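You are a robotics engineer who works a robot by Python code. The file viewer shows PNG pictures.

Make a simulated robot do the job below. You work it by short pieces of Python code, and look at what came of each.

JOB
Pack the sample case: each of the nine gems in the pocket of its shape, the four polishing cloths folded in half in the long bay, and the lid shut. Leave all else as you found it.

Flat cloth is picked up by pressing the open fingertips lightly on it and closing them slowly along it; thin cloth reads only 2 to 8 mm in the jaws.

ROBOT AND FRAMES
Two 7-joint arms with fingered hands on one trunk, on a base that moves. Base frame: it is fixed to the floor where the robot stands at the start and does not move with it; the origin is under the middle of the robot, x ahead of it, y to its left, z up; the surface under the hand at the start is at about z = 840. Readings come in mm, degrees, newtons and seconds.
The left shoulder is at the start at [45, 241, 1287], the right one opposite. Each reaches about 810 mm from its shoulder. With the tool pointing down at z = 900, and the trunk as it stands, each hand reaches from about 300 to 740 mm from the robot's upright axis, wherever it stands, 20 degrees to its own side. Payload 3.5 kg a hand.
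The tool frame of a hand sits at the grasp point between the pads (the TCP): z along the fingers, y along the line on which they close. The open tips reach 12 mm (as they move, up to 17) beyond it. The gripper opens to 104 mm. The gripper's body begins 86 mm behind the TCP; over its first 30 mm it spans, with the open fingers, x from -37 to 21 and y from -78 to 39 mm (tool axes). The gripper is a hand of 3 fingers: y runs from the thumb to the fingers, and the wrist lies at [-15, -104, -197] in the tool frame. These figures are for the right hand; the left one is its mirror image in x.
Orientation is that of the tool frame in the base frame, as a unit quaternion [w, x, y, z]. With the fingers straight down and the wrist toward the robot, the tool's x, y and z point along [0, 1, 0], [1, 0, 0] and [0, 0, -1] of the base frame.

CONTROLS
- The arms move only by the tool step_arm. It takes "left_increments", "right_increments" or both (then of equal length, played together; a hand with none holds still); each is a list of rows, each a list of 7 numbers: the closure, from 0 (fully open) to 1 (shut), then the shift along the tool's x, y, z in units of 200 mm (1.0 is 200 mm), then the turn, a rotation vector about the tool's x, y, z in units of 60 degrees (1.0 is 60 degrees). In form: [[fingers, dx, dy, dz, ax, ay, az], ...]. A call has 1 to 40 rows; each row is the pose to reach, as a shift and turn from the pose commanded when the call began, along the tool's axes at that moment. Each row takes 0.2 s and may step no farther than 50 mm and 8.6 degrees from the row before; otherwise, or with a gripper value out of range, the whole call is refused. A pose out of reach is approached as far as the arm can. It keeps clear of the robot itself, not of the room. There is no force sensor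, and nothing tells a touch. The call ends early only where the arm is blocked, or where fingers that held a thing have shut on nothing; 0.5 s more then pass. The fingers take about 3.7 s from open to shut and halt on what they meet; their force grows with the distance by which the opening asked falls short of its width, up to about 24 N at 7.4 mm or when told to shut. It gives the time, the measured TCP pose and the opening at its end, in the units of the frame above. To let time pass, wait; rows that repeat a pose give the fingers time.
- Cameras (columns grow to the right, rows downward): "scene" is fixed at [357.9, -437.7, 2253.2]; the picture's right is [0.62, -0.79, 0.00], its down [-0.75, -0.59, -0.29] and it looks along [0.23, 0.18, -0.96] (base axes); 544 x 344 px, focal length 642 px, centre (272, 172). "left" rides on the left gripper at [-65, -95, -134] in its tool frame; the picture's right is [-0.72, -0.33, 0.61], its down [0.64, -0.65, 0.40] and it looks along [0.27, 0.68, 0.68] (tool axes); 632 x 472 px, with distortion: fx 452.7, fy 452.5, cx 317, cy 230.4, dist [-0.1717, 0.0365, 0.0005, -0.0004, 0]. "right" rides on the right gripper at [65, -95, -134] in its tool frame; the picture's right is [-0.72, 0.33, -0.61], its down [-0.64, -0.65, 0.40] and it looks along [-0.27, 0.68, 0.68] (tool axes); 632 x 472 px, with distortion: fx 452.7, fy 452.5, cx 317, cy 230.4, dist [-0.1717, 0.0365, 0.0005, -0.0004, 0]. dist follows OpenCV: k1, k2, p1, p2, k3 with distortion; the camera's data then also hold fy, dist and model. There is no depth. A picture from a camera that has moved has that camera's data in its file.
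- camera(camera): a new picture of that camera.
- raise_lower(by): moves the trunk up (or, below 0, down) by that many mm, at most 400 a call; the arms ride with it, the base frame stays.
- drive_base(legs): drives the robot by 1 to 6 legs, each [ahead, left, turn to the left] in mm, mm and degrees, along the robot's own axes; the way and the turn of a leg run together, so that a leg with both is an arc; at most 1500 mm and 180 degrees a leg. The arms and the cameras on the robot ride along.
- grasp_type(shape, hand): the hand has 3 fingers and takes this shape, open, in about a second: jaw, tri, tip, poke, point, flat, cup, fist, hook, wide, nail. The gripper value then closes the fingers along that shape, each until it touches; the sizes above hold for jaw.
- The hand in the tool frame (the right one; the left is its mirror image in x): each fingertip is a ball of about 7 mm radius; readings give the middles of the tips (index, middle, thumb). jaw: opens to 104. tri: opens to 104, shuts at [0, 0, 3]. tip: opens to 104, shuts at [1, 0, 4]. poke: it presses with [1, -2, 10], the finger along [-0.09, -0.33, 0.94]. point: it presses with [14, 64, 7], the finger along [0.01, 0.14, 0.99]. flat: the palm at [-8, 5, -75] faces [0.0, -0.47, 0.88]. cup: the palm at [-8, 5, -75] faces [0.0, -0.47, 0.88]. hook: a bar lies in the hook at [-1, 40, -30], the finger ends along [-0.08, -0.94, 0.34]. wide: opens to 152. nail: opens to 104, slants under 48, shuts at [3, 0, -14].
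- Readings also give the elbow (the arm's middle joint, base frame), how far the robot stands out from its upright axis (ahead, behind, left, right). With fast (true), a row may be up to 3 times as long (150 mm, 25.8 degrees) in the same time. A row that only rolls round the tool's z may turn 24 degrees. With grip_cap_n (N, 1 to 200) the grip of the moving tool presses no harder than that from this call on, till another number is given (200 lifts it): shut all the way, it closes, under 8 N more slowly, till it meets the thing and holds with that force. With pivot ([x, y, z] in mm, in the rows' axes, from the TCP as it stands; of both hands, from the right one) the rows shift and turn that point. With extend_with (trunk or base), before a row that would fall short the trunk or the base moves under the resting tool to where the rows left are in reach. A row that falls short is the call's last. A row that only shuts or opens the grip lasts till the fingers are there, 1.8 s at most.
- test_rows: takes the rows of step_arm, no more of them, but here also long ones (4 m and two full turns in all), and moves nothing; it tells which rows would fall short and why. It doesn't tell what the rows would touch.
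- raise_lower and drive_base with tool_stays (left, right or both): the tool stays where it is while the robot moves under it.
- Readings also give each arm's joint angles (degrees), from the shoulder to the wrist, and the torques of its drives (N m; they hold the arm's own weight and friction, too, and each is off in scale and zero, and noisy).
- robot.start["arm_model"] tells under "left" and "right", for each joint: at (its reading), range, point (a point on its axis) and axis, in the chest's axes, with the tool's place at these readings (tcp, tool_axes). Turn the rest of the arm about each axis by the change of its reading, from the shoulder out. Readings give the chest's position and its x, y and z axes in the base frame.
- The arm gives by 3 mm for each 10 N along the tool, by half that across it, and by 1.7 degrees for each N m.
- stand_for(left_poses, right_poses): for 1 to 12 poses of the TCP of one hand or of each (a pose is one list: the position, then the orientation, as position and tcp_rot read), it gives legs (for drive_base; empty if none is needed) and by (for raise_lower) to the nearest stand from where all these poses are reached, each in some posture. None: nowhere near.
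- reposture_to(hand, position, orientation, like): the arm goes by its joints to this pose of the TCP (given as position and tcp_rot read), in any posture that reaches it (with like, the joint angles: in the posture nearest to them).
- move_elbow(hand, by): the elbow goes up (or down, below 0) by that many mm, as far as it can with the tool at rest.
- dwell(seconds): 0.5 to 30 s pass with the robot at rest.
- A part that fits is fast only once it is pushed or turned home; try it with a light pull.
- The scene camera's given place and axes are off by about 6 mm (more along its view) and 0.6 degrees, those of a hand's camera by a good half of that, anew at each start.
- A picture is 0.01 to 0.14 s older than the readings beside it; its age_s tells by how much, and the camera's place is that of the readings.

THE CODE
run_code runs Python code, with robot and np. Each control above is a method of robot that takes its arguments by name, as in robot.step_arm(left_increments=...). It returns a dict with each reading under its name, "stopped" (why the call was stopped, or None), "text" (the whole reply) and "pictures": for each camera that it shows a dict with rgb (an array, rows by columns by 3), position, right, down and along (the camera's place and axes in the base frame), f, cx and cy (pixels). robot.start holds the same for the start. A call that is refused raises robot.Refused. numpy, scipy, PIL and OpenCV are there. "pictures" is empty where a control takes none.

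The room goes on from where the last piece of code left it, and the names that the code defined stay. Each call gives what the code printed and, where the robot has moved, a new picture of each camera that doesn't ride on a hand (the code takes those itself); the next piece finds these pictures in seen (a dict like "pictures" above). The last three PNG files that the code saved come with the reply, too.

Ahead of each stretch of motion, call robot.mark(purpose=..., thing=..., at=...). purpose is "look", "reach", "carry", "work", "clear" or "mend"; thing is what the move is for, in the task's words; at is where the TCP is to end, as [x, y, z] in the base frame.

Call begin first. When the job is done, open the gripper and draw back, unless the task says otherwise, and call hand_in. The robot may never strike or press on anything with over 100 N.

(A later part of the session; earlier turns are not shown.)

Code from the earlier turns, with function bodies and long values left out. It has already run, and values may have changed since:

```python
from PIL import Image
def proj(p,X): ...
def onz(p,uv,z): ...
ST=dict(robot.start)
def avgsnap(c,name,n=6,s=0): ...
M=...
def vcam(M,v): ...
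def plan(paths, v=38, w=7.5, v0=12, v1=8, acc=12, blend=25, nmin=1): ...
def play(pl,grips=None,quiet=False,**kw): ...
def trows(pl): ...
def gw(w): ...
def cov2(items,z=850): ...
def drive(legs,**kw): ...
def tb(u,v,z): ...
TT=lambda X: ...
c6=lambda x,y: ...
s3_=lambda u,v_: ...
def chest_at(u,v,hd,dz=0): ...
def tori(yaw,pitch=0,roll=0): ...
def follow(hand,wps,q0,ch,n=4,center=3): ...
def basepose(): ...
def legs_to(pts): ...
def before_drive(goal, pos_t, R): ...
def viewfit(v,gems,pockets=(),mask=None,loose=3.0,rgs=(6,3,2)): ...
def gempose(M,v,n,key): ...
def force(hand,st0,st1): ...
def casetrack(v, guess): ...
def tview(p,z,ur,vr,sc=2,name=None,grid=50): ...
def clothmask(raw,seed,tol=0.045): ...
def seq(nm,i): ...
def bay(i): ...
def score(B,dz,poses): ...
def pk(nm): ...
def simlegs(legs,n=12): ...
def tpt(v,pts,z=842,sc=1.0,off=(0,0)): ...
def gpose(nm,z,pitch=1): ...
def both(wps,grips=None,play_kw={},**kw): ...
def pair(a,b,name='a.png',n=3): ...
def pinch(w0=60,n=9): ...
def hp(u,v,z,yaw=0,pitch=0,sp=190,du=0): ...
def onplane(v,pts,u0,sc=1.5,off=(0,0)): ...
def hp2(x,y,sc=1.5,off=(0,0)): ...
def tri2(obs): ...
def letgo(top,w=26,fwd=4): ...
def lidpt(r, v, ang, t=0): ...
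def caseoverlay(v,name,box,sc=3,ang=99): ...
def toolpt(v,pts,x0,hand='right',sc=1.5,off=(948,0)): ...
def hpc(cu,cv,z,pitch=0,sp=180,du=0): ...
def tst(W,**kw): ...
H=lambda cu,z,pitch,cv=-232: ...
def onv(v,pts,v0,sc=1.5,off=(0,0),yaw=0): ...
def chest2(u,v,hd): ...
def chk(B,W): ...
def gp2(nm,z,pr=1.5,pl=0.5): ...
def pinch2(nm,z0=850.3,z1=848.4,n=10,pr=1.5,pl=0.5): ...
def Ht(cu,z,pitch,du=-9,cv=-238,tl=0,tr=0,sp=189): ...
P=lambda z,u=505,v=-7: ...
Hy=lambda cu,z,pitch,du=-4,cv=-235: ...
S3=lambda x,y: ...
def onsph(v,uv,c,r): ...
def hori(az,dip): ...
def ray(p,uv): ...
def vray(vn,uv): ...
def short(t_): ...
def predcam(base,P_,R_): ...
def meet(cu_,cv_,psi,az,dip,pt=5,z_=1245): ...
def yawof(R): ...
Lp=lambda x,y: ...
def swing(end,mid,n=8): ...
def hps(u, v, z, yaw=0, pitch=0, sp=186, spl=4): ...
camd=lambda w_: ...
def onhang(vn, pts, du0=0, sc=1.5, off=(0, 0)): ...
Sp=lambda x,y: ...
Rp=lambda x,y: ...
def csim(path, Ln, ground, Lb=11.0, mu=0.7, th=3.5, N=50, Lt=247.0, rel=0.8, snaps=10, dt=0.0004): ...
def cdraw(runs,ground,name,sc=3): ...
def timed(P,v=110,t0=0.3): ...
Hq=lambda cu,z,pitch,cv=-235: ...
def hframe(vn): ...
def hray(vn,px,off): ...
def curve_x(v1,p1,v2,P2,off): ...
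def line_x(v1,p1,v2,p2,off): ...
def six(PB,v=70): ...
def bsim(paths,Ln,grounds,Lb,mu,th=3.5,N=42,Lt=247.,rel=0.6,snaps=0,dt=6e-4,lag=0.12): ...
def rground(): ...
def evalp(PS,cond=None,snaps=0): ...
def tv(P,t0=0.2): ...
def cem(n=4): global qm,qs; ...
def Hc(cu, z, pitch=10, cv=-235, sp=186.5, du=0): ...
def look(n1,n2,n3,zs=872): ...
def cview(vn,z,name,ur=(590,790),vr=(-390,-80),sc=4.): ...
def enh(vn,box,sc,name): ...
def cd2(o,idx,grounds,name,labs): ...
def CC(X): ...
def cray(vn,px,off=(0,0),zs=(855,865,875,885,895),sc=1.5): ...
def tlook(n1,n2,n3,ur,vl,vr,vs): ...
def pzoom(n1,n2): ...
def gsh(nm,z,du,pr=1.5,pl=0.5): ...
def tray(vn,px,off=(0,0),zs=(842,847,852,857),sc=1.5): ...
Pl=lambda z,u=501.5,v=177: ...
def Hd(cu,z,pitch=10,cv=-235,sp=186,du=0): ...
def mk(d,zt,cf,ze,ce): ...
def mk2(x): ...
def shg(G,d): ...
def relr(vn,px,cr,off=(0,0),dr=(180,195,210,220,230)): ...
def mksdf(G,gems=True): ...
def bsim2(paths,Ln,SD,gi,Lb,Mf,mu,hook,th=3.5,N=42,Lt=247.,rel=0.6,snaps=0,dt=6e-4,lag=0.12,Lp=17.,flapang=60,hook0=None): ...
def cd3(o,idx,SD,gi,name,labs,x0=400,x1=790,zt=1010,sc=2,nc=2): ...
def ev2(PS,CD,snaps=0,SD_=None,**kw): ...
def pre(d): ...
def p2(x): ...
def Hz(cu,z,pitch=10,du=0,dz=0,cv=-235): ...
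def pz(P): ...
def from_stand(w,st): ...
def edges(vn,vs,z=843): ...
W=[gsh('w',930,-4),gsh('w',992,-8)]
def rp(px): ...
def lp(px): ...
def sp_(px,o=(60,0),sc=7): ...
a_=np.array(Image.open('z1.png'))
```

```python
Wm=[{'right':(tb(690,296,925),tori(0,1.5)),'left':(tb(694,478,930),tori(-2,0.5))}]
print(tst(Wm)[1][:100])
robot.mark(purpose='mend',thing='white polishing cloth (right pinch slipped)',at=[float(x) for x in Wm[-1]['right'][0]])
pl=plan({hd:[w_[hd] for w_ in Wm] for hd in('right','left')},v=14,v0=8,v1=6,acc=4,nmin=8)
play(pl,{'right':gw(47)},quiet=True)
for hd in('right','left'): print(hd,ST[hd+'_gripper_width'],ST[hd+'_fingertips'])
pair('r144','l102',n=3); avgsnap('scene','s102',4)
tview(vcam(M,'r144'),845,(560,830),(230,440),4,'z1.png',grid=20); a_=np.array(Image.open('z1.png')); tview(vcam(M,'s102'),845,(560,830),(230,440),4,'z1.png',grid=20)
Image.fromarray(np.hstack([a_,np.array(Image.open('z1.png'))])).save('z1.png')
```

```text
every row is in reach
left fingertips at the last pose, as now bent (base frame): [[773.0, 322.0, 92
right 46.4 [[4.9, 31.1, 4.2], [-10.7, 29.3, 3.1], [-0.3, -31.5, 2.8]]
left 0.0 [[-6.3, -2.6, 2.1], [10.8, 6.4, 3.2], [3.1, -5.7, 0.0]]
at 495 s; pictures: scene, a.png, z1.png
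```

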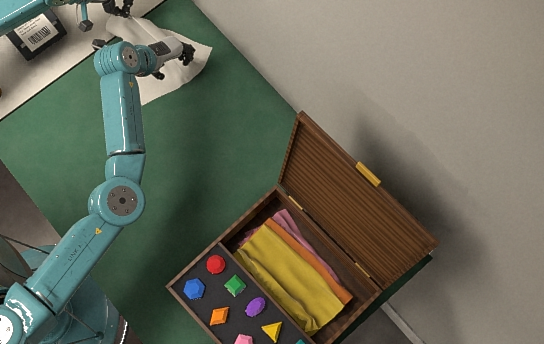

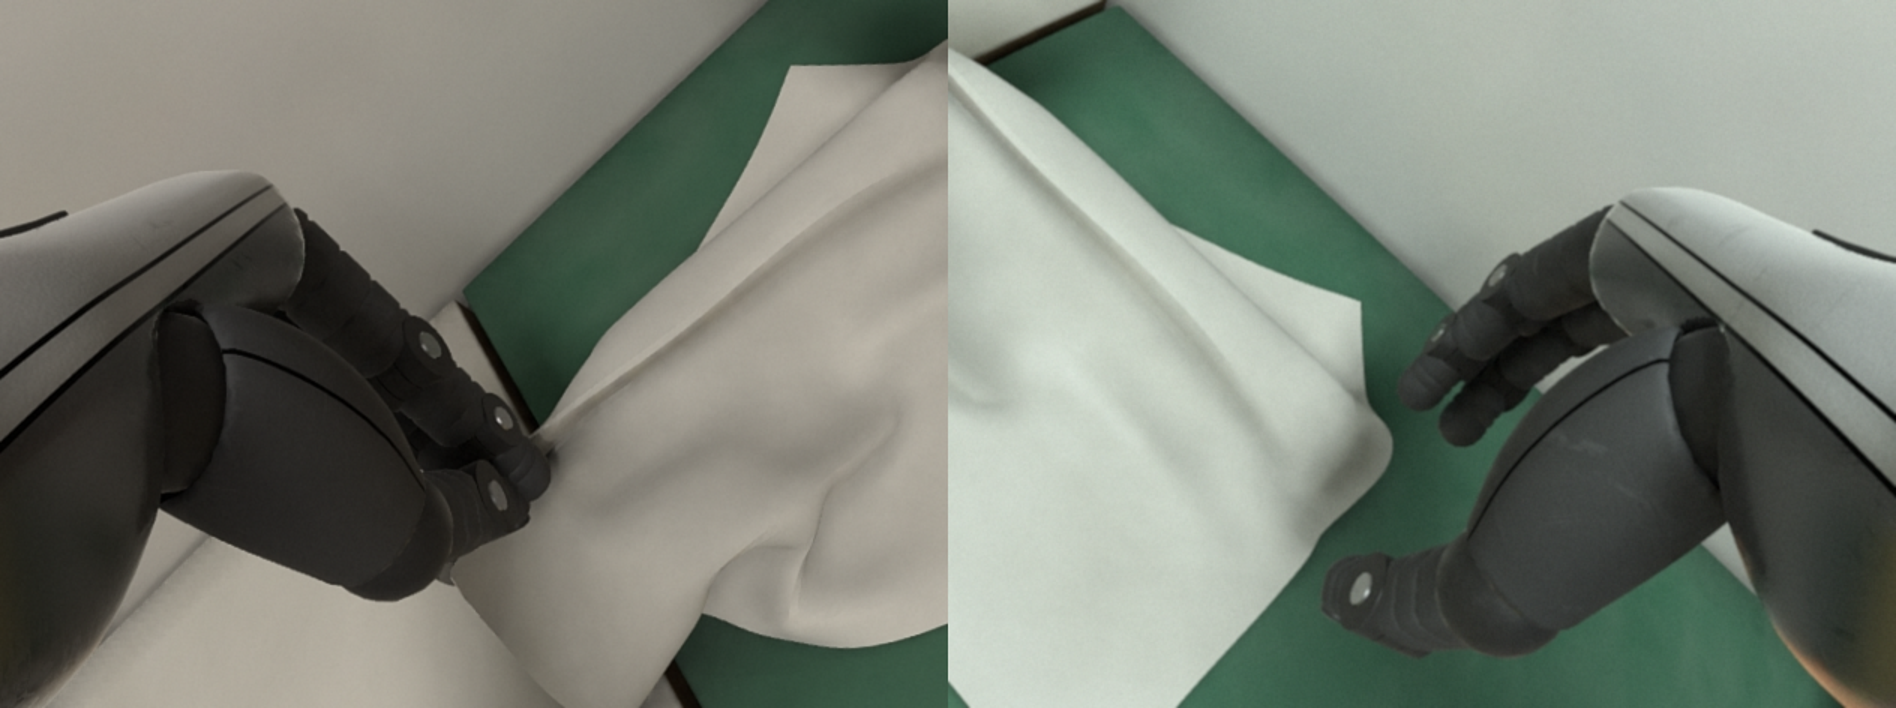

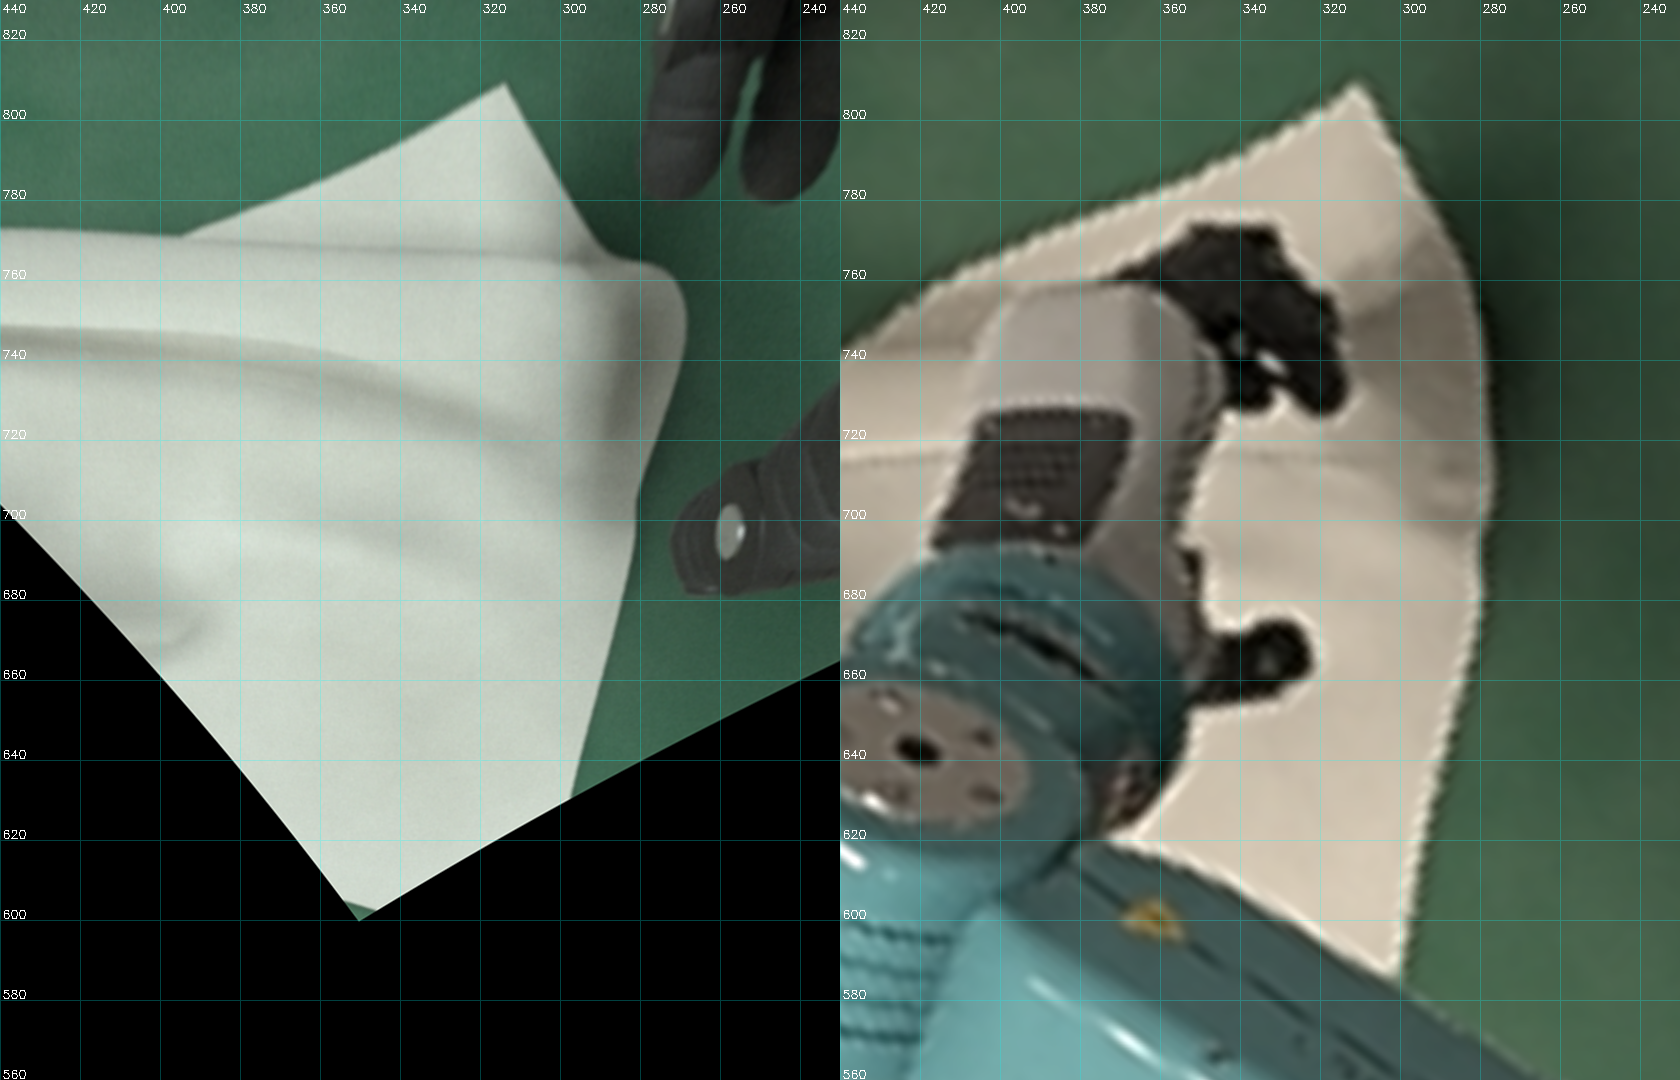

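```python
def RP(u,z,v=309,pt=1.0): return (tb(u,v,z),tori(0,pt))
LP=lambda u,v,z:(tb(u,v,z),tori(-1,0.5))
W=[{'right':RP(710,885),'left':LP(698,474,928)},{'right':RP(710,850.6),'left':LP(702,472,922)}]
print(tst(W+[{'right':RP(733,848.6),'left':LP(712,472,922)}])[1][:300])
robot.mark(purpose='mend',thing='white polishing cloth (pinch again with the right hand)',at=[float(x) for x in RP(733,848.6)[0]])
r=both(W,play_kw=dict(quiet=True),v=18,v0=10,v1=3,acc=5,blend=12)
print(ST['right_gripper_width'],ST['right_fingertips'],TT(np.array(ST['right_position'])))
pair('r145','l103',n=2); tview(vcam(M,'r145'),845,(620,830),(230,400),4,'z1.png',grid=20)
```

```text
right hand would fall short: row 5, 6 (row 5: the arm is stretched; short by 14.0 mm and 0.0 degrees; the last pose is in reach with the trunk moved by -150.0 mm; with extend_with the robot looks for a place from which the rows are in reach)
left fingertips at the last pose, as now bent (base frame)
47.0 [[4.9, 31.1, 4.2], [-10.7, 29.3, 3.1], [-0.5, -32.0, 2.5]] [[710.83 308.96 852.4 ]]
at 496 s; pictures: scene, a.png, z1.png
```

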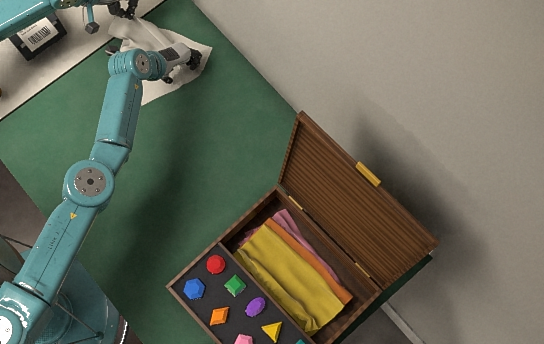

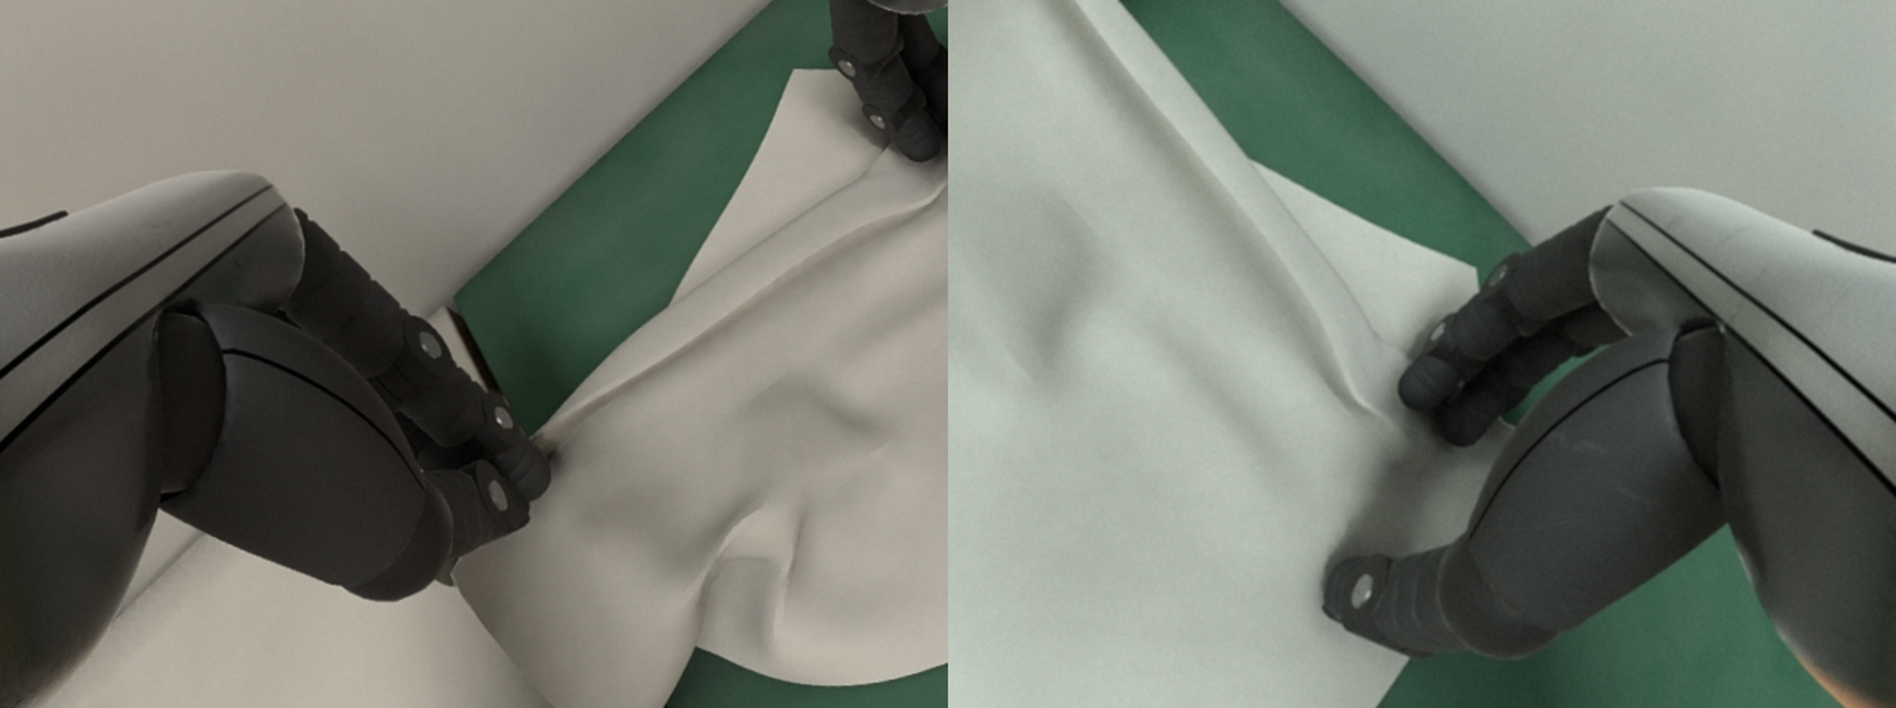

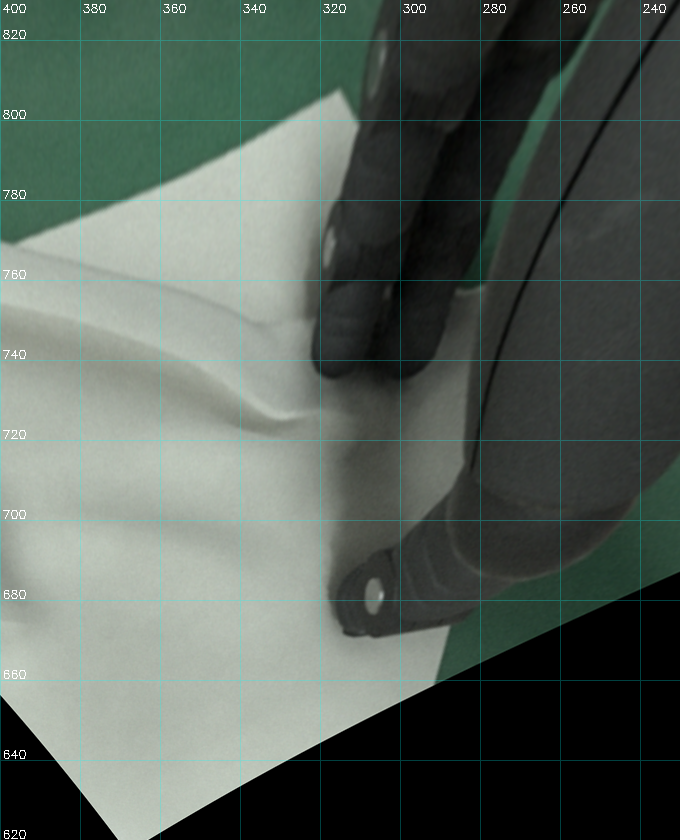

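```python
k=np.minimum(np.arange(1,11)/8.5,1)
for ue,pe in((730,5),(727,5),(724,4.5)):
    pl={'right':[RP(710+(ue-710)*q,850.6-2.0*q,pt=1+(pe-1)*q) for q in k],'left':[LP(702+8*q,472,922) for q in k]}
    t=trows(pl); print(ue,t[:110].split('\n')[0])
    if 'short' not in t: break
if 'short' not in t:
    play(pl,{'right':1.0},quiet=True)
    for i in range(4): robot.camera(camera='scene')
    print(ST['right_gripper_width'],ST['right_fingertips'],TT(np.array(ST['right_position'])))
    pair('r146','l104',n=2); enh('r146',(140,180,380,440),4,'z1.png')
```

```text
730 right hand would fall short: row 6, 7, 8, 9, 10 (row 6: the arm is stretched; short by 5.0 mm and 1.0 degrees;
727 every row is in reach
0.0 [[4.5, -10.0, -0.8], [-9.8, -8.1, 0.0], [-1.1, -18.5, 1.2]] [[724.07 309.67 852.5 ]]
at 500 s; pictures: scene, a.png, z1.png
```

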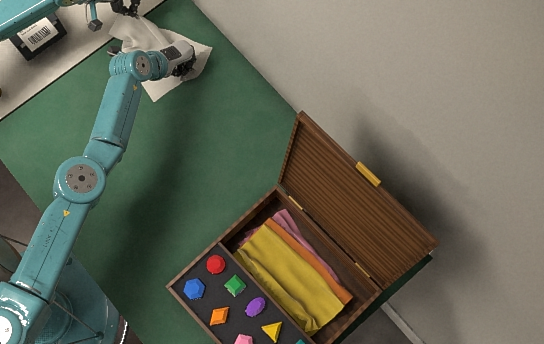

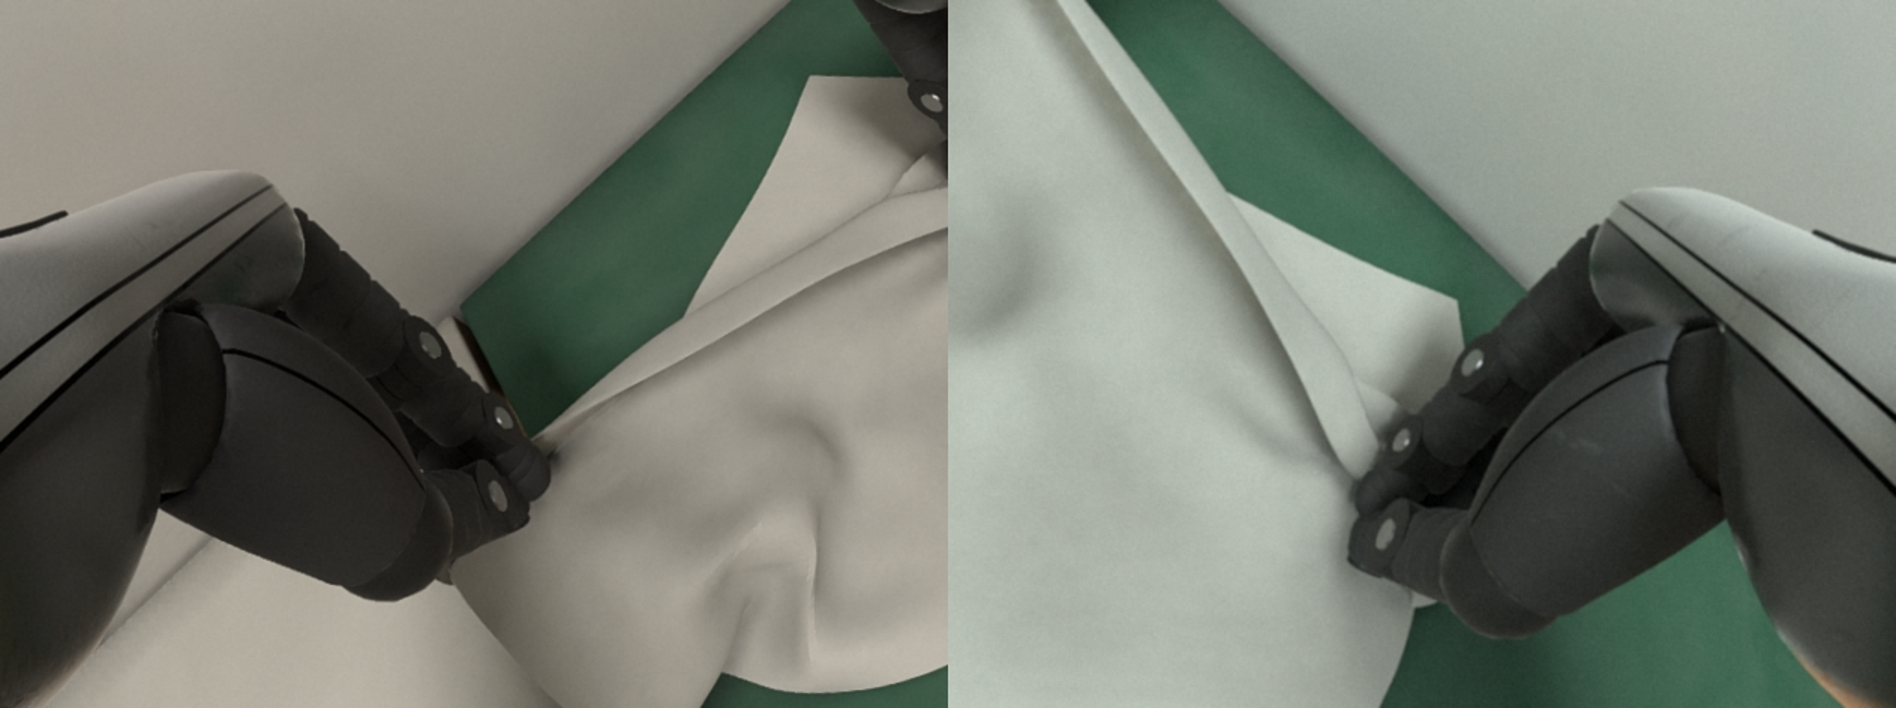

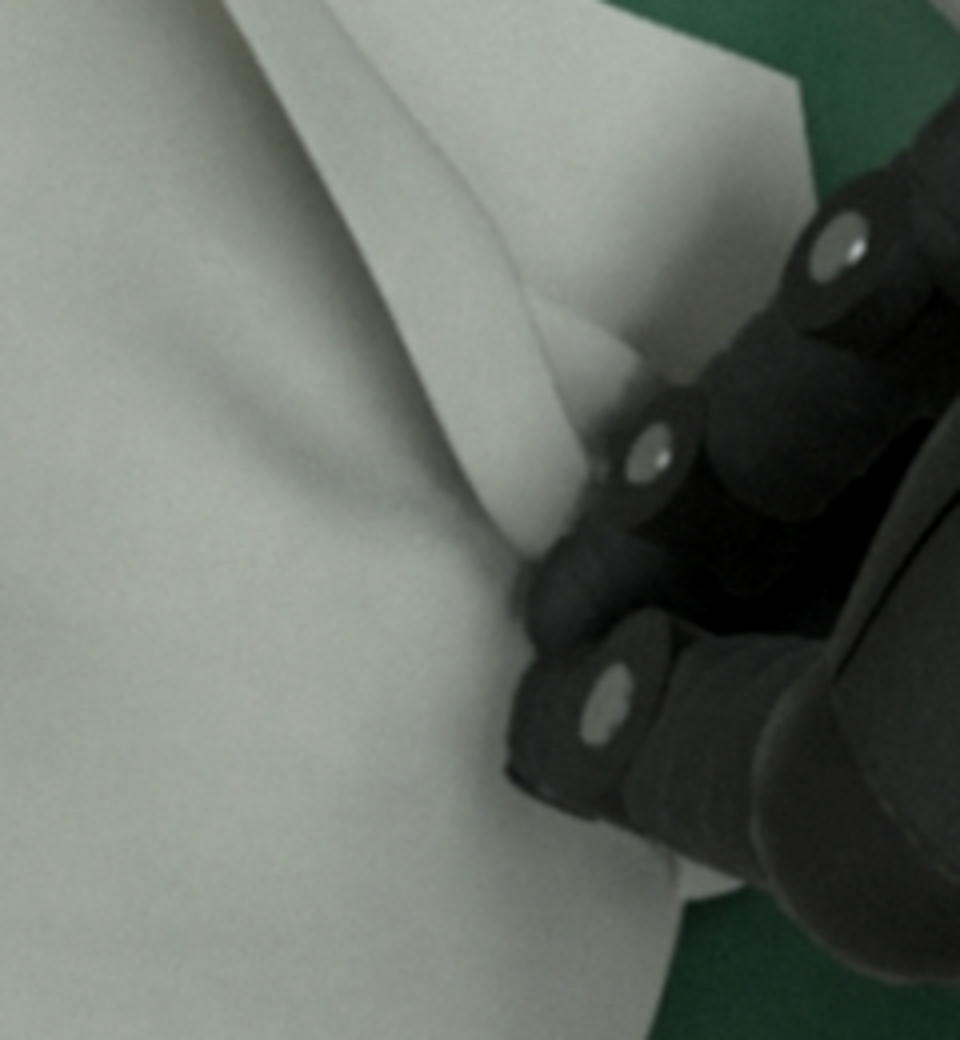

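```python
r=both([{'right':RP(712,880,v=305,pt=3),'left':LP(706,474,922)}],play_kw=dict(quiet=True),v=10,v0=5,v1=5,acc=4)
for i in range(3): robot.camera(camera='scene')
print(ST['right_gripper_width'],ST['right_fingertips'],TT(np.array(ST['right_position'])))
pair('r147','l105',n=2); enh('r147',(140,180,380,440),4,'z1.png'); enh('l105',(450,20,632,260),4,'z2.png')
```

```text
0.0 [[5.0, -8.3, -0.9], [-10.4, -6.8, 1.7], [-1.5, -17.2, 2.6]] [[712.49 304.41 879.  ]]
at 502 s; pictures: scene, a.png, z1.png, z2.png
```

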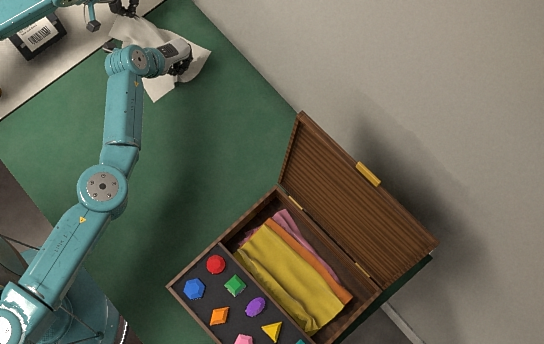

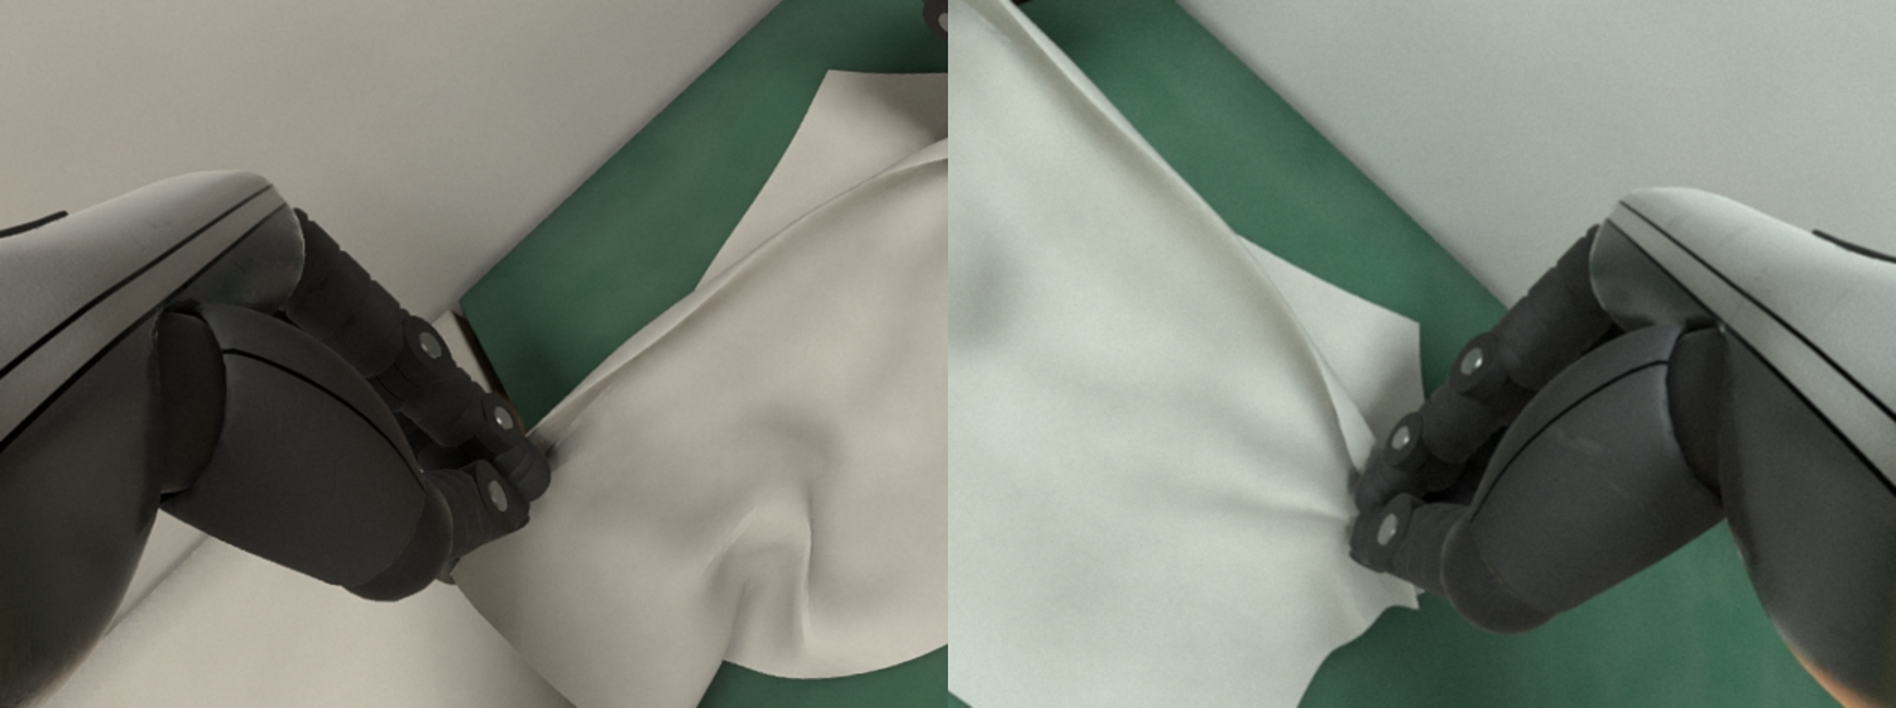

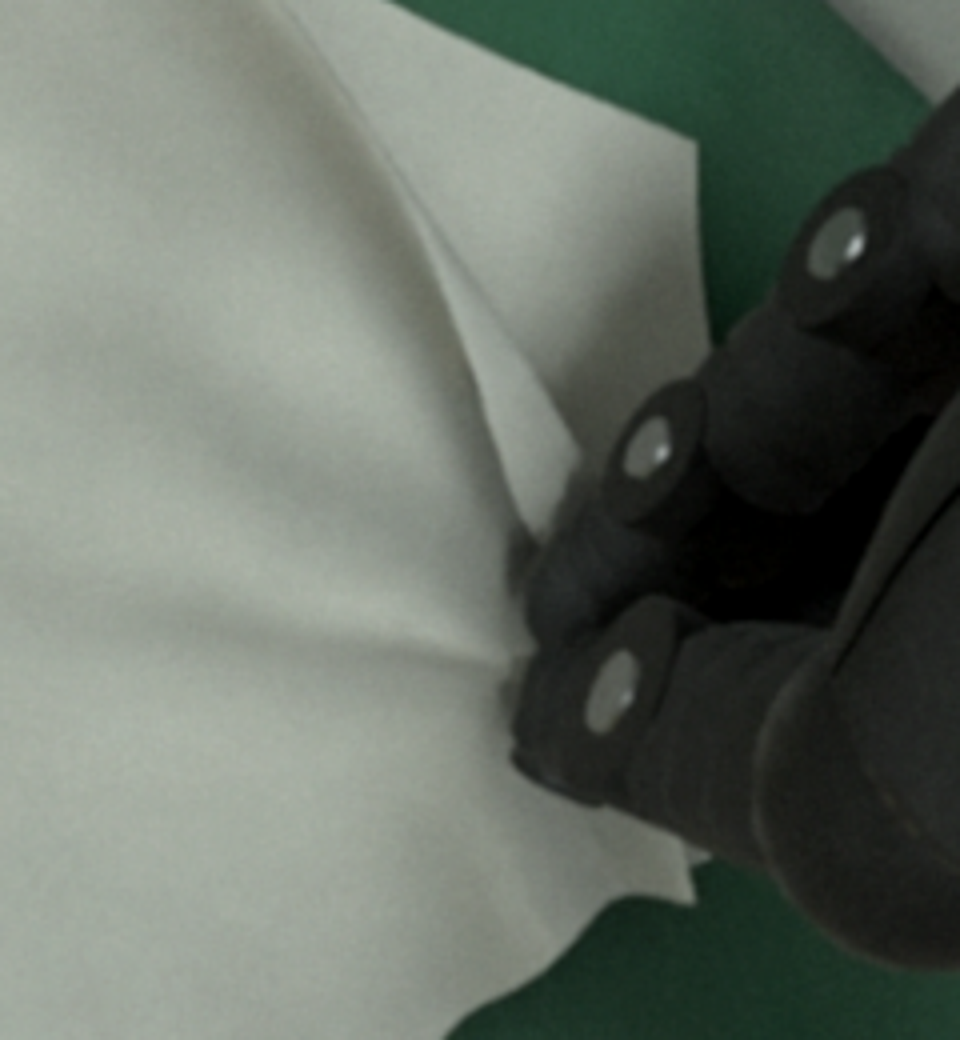

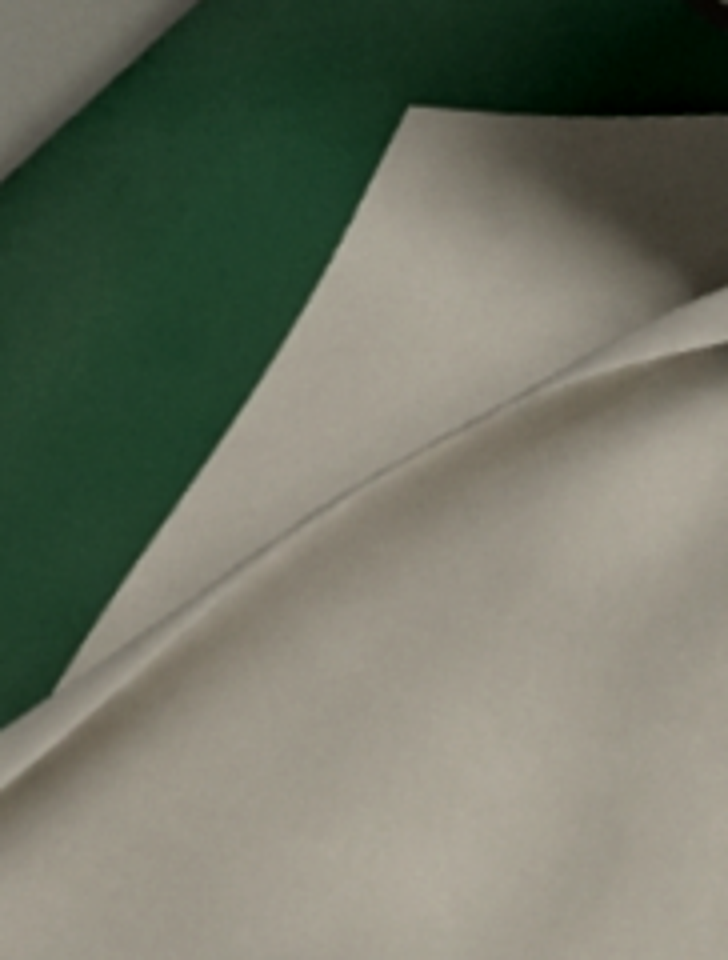

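```python
robot.mark(purpose='mend',thing='white polishing cloth (deeper pinch)',at=[float(x) for x in RP(712,854)[0]])
pl={'right':[RP(712,880+2*q,v=305,pt=2) for q in range(6)]}
play(pl,{'right':gw(42)},quiet=True)
for i in range(3): robot.camera(camera='scene')
print(ST['right_gripper_width'],ST['right_fingertips'],TT(np.array(ST['right_position'])))
pair('r148','l106',n=2); avgsnap('scene','s106',4)
tview(vcam(M,'r148'),860,(600,830),(230,440),4,'z1.png',grid=20); a_=np.array(Image.open('z1.png')); tview(vcam(M,'s106'),860,(600,830),(230,440),4,'z1.png',grid=20)
Image.fromarray(np.hstack([a_,np.array(Image.open('z1.png'))])).save('z1.png'); tview(vcam(M,'l106'),860,(600,830),(230,440),4,'z2.png',grid=20)
```

```text
40.3 [[5.7, 28.8, 4.1], [-11.5, 28.1, 3.5], [0.1, -30.2, 3.3]] [[712.82 305.29 889.1 ]]
at 503 s; pictures: scene, a.png, z1.png, z2.png
```

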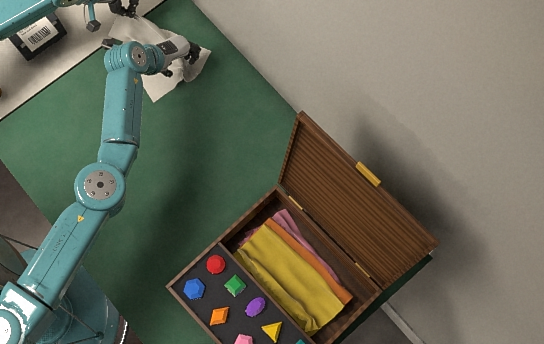

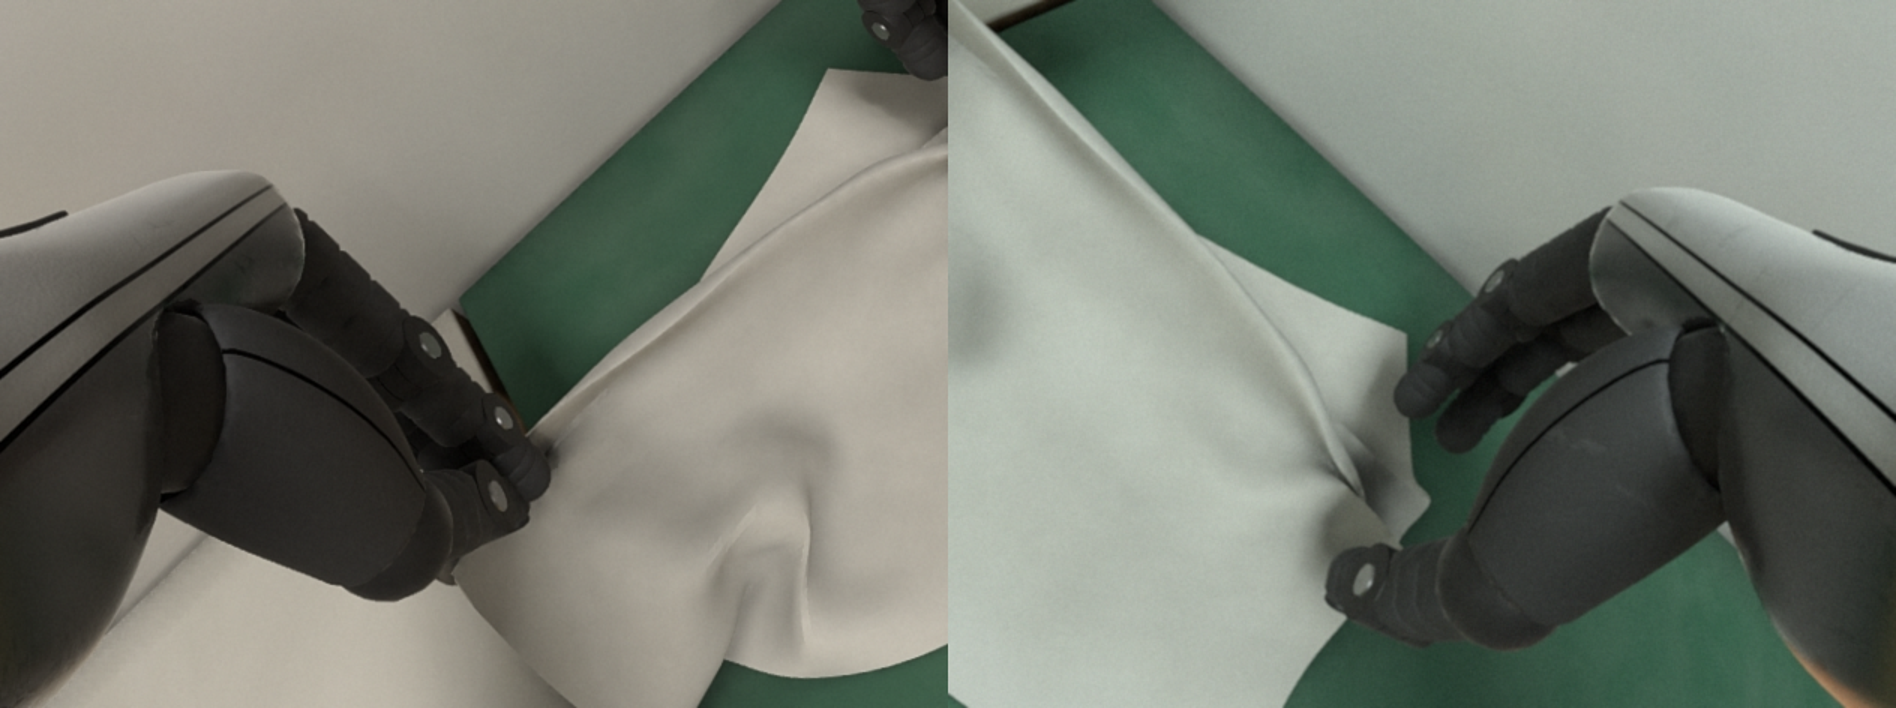

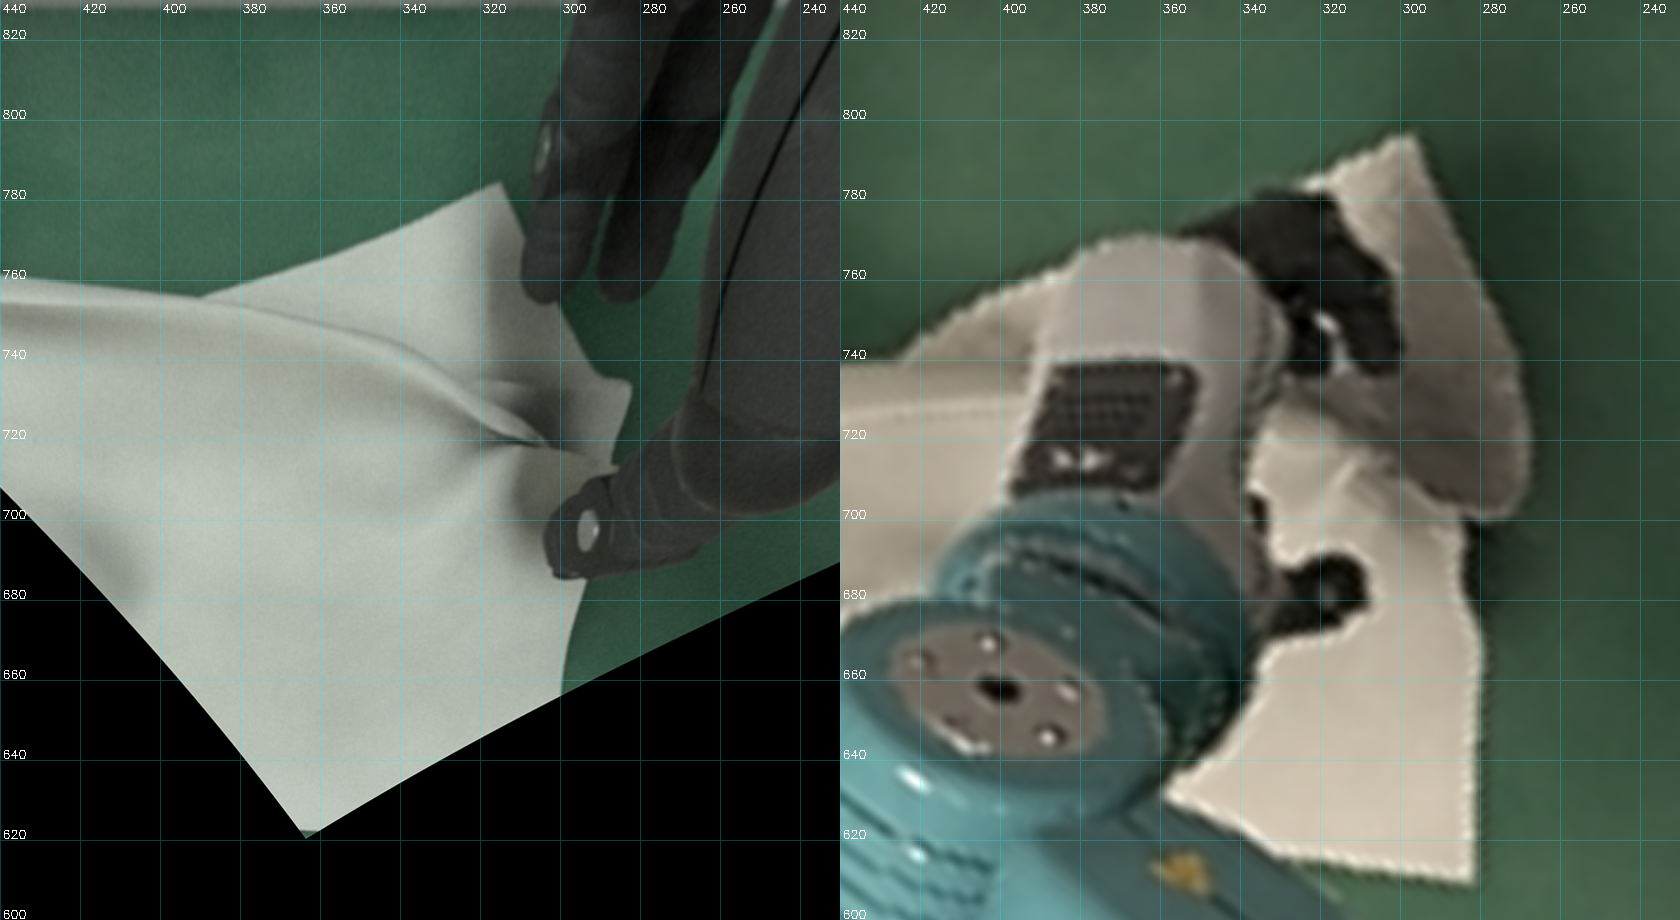

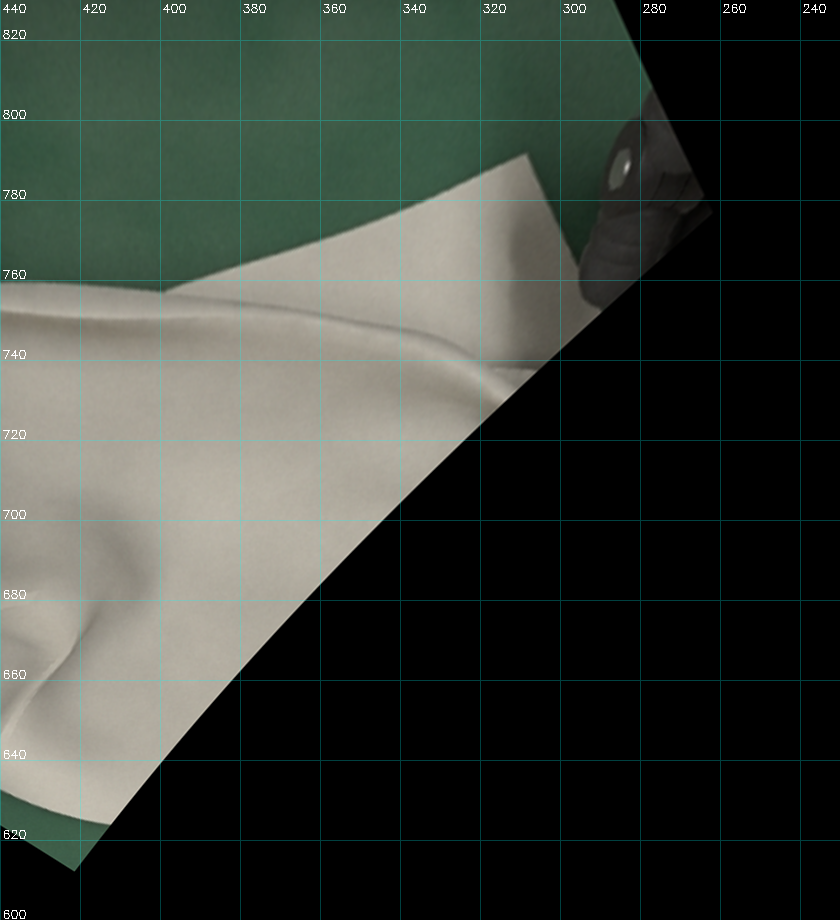

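```python
ps=vcam(M,'s106'); pr=vcam(M,'r148')
def sq(u,v,z=860): return proj(ps,np.array([tb(u,v,z)]))[0]
print('front crest at edge',tri2([('r148',rp((1399,546))),('s106',sq(703,286))]))
print('rear ridge at edge',tri2([('r148',rp((1430,498))),('s106',sq(716,268))]))
print('far corner',tri2([('r148',rp((1406,334))),('s106',sq(796,297))]))
for px in [(1363,495),(1345,470),(1325,435),(1300,385),(1250,305)]:
    print(px,[TT(onz(pr,rp(px)[None],float(z)))[0].round().astype(int).tolist() for z in(855,865,875,885)])
for u_,v_ in [(703,286),(712,300),(720,312),(726,325),(728,332),(728,395)]:
    print('S',[TT(onz(ps,sq(u_,v_)[None],float(z)))[0].round().astype(int).tolist() for z in(855,865,875,885,895)])
enh('r148',(190,220,350,400),6,'z1.png'); tview(ps,865,(660,780),(250,370),8,'z2.png',grid=10)
```

```text
front crest at edge (array([706.6, 287.2, 862.6]), [np.float64(4.5), np.float64(4.5)])
rear ridge at edge (array([726.6, 277. , 854.7]), [np.float64(10.8), np.float64(10.8)])
far corner (array([802.4, 307.4, 841.2]), [np.float64(2.0), np.float64(2.0)])
(1363, 495) [[723, 302, 855], [716, 306, 865], [710, 311, 875], [703, 315, 885]]
(1345, 470) [[726, 311, 855], [719, 315, 865], [712, 318, 875], [705, 322, 885]]
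(1325, 435) [[732, 322, 855], [725, 325, 865], [717, 328, 875], [710, 331, 885]]
(1300, 385) [[741, 337, 855], [733, 339, 865], [725, 341, 875], [717, 343, 885]]
(1250, 305) [[752, 364, 855], [744, 364, 865], [735, 365, 875], [727, 365, 885]]
S [[704, 288, 855], [702, 284, 865], [700, 279, 875], [698, 275, 885], [696, 270, 895]]
S [[713, 302, 855], [711, 298, 865], [709, 293, 875], [707, 288, 885], [705, 284, 895]]
S [[721, 314, 855], [719, 310, 865], [717, 305, 875], [715, 300, 885], [713, 295, 895]]
S [[727, 327, 855], [725, 323, 865], [723, 318, 875], [721, 313, 885], [719, 308, 895]]
S [[729, 334, 855], [727, 330, 865], [725, 325, 875], [723, 320, 885], [721, 315, 895]]
S [[729, 398, 855], [727, 392, 865], [725, 387, 875], [723, 382, 885], [721, 376, 895]]
at 503 s; pictures: z1.png, z2.png
```

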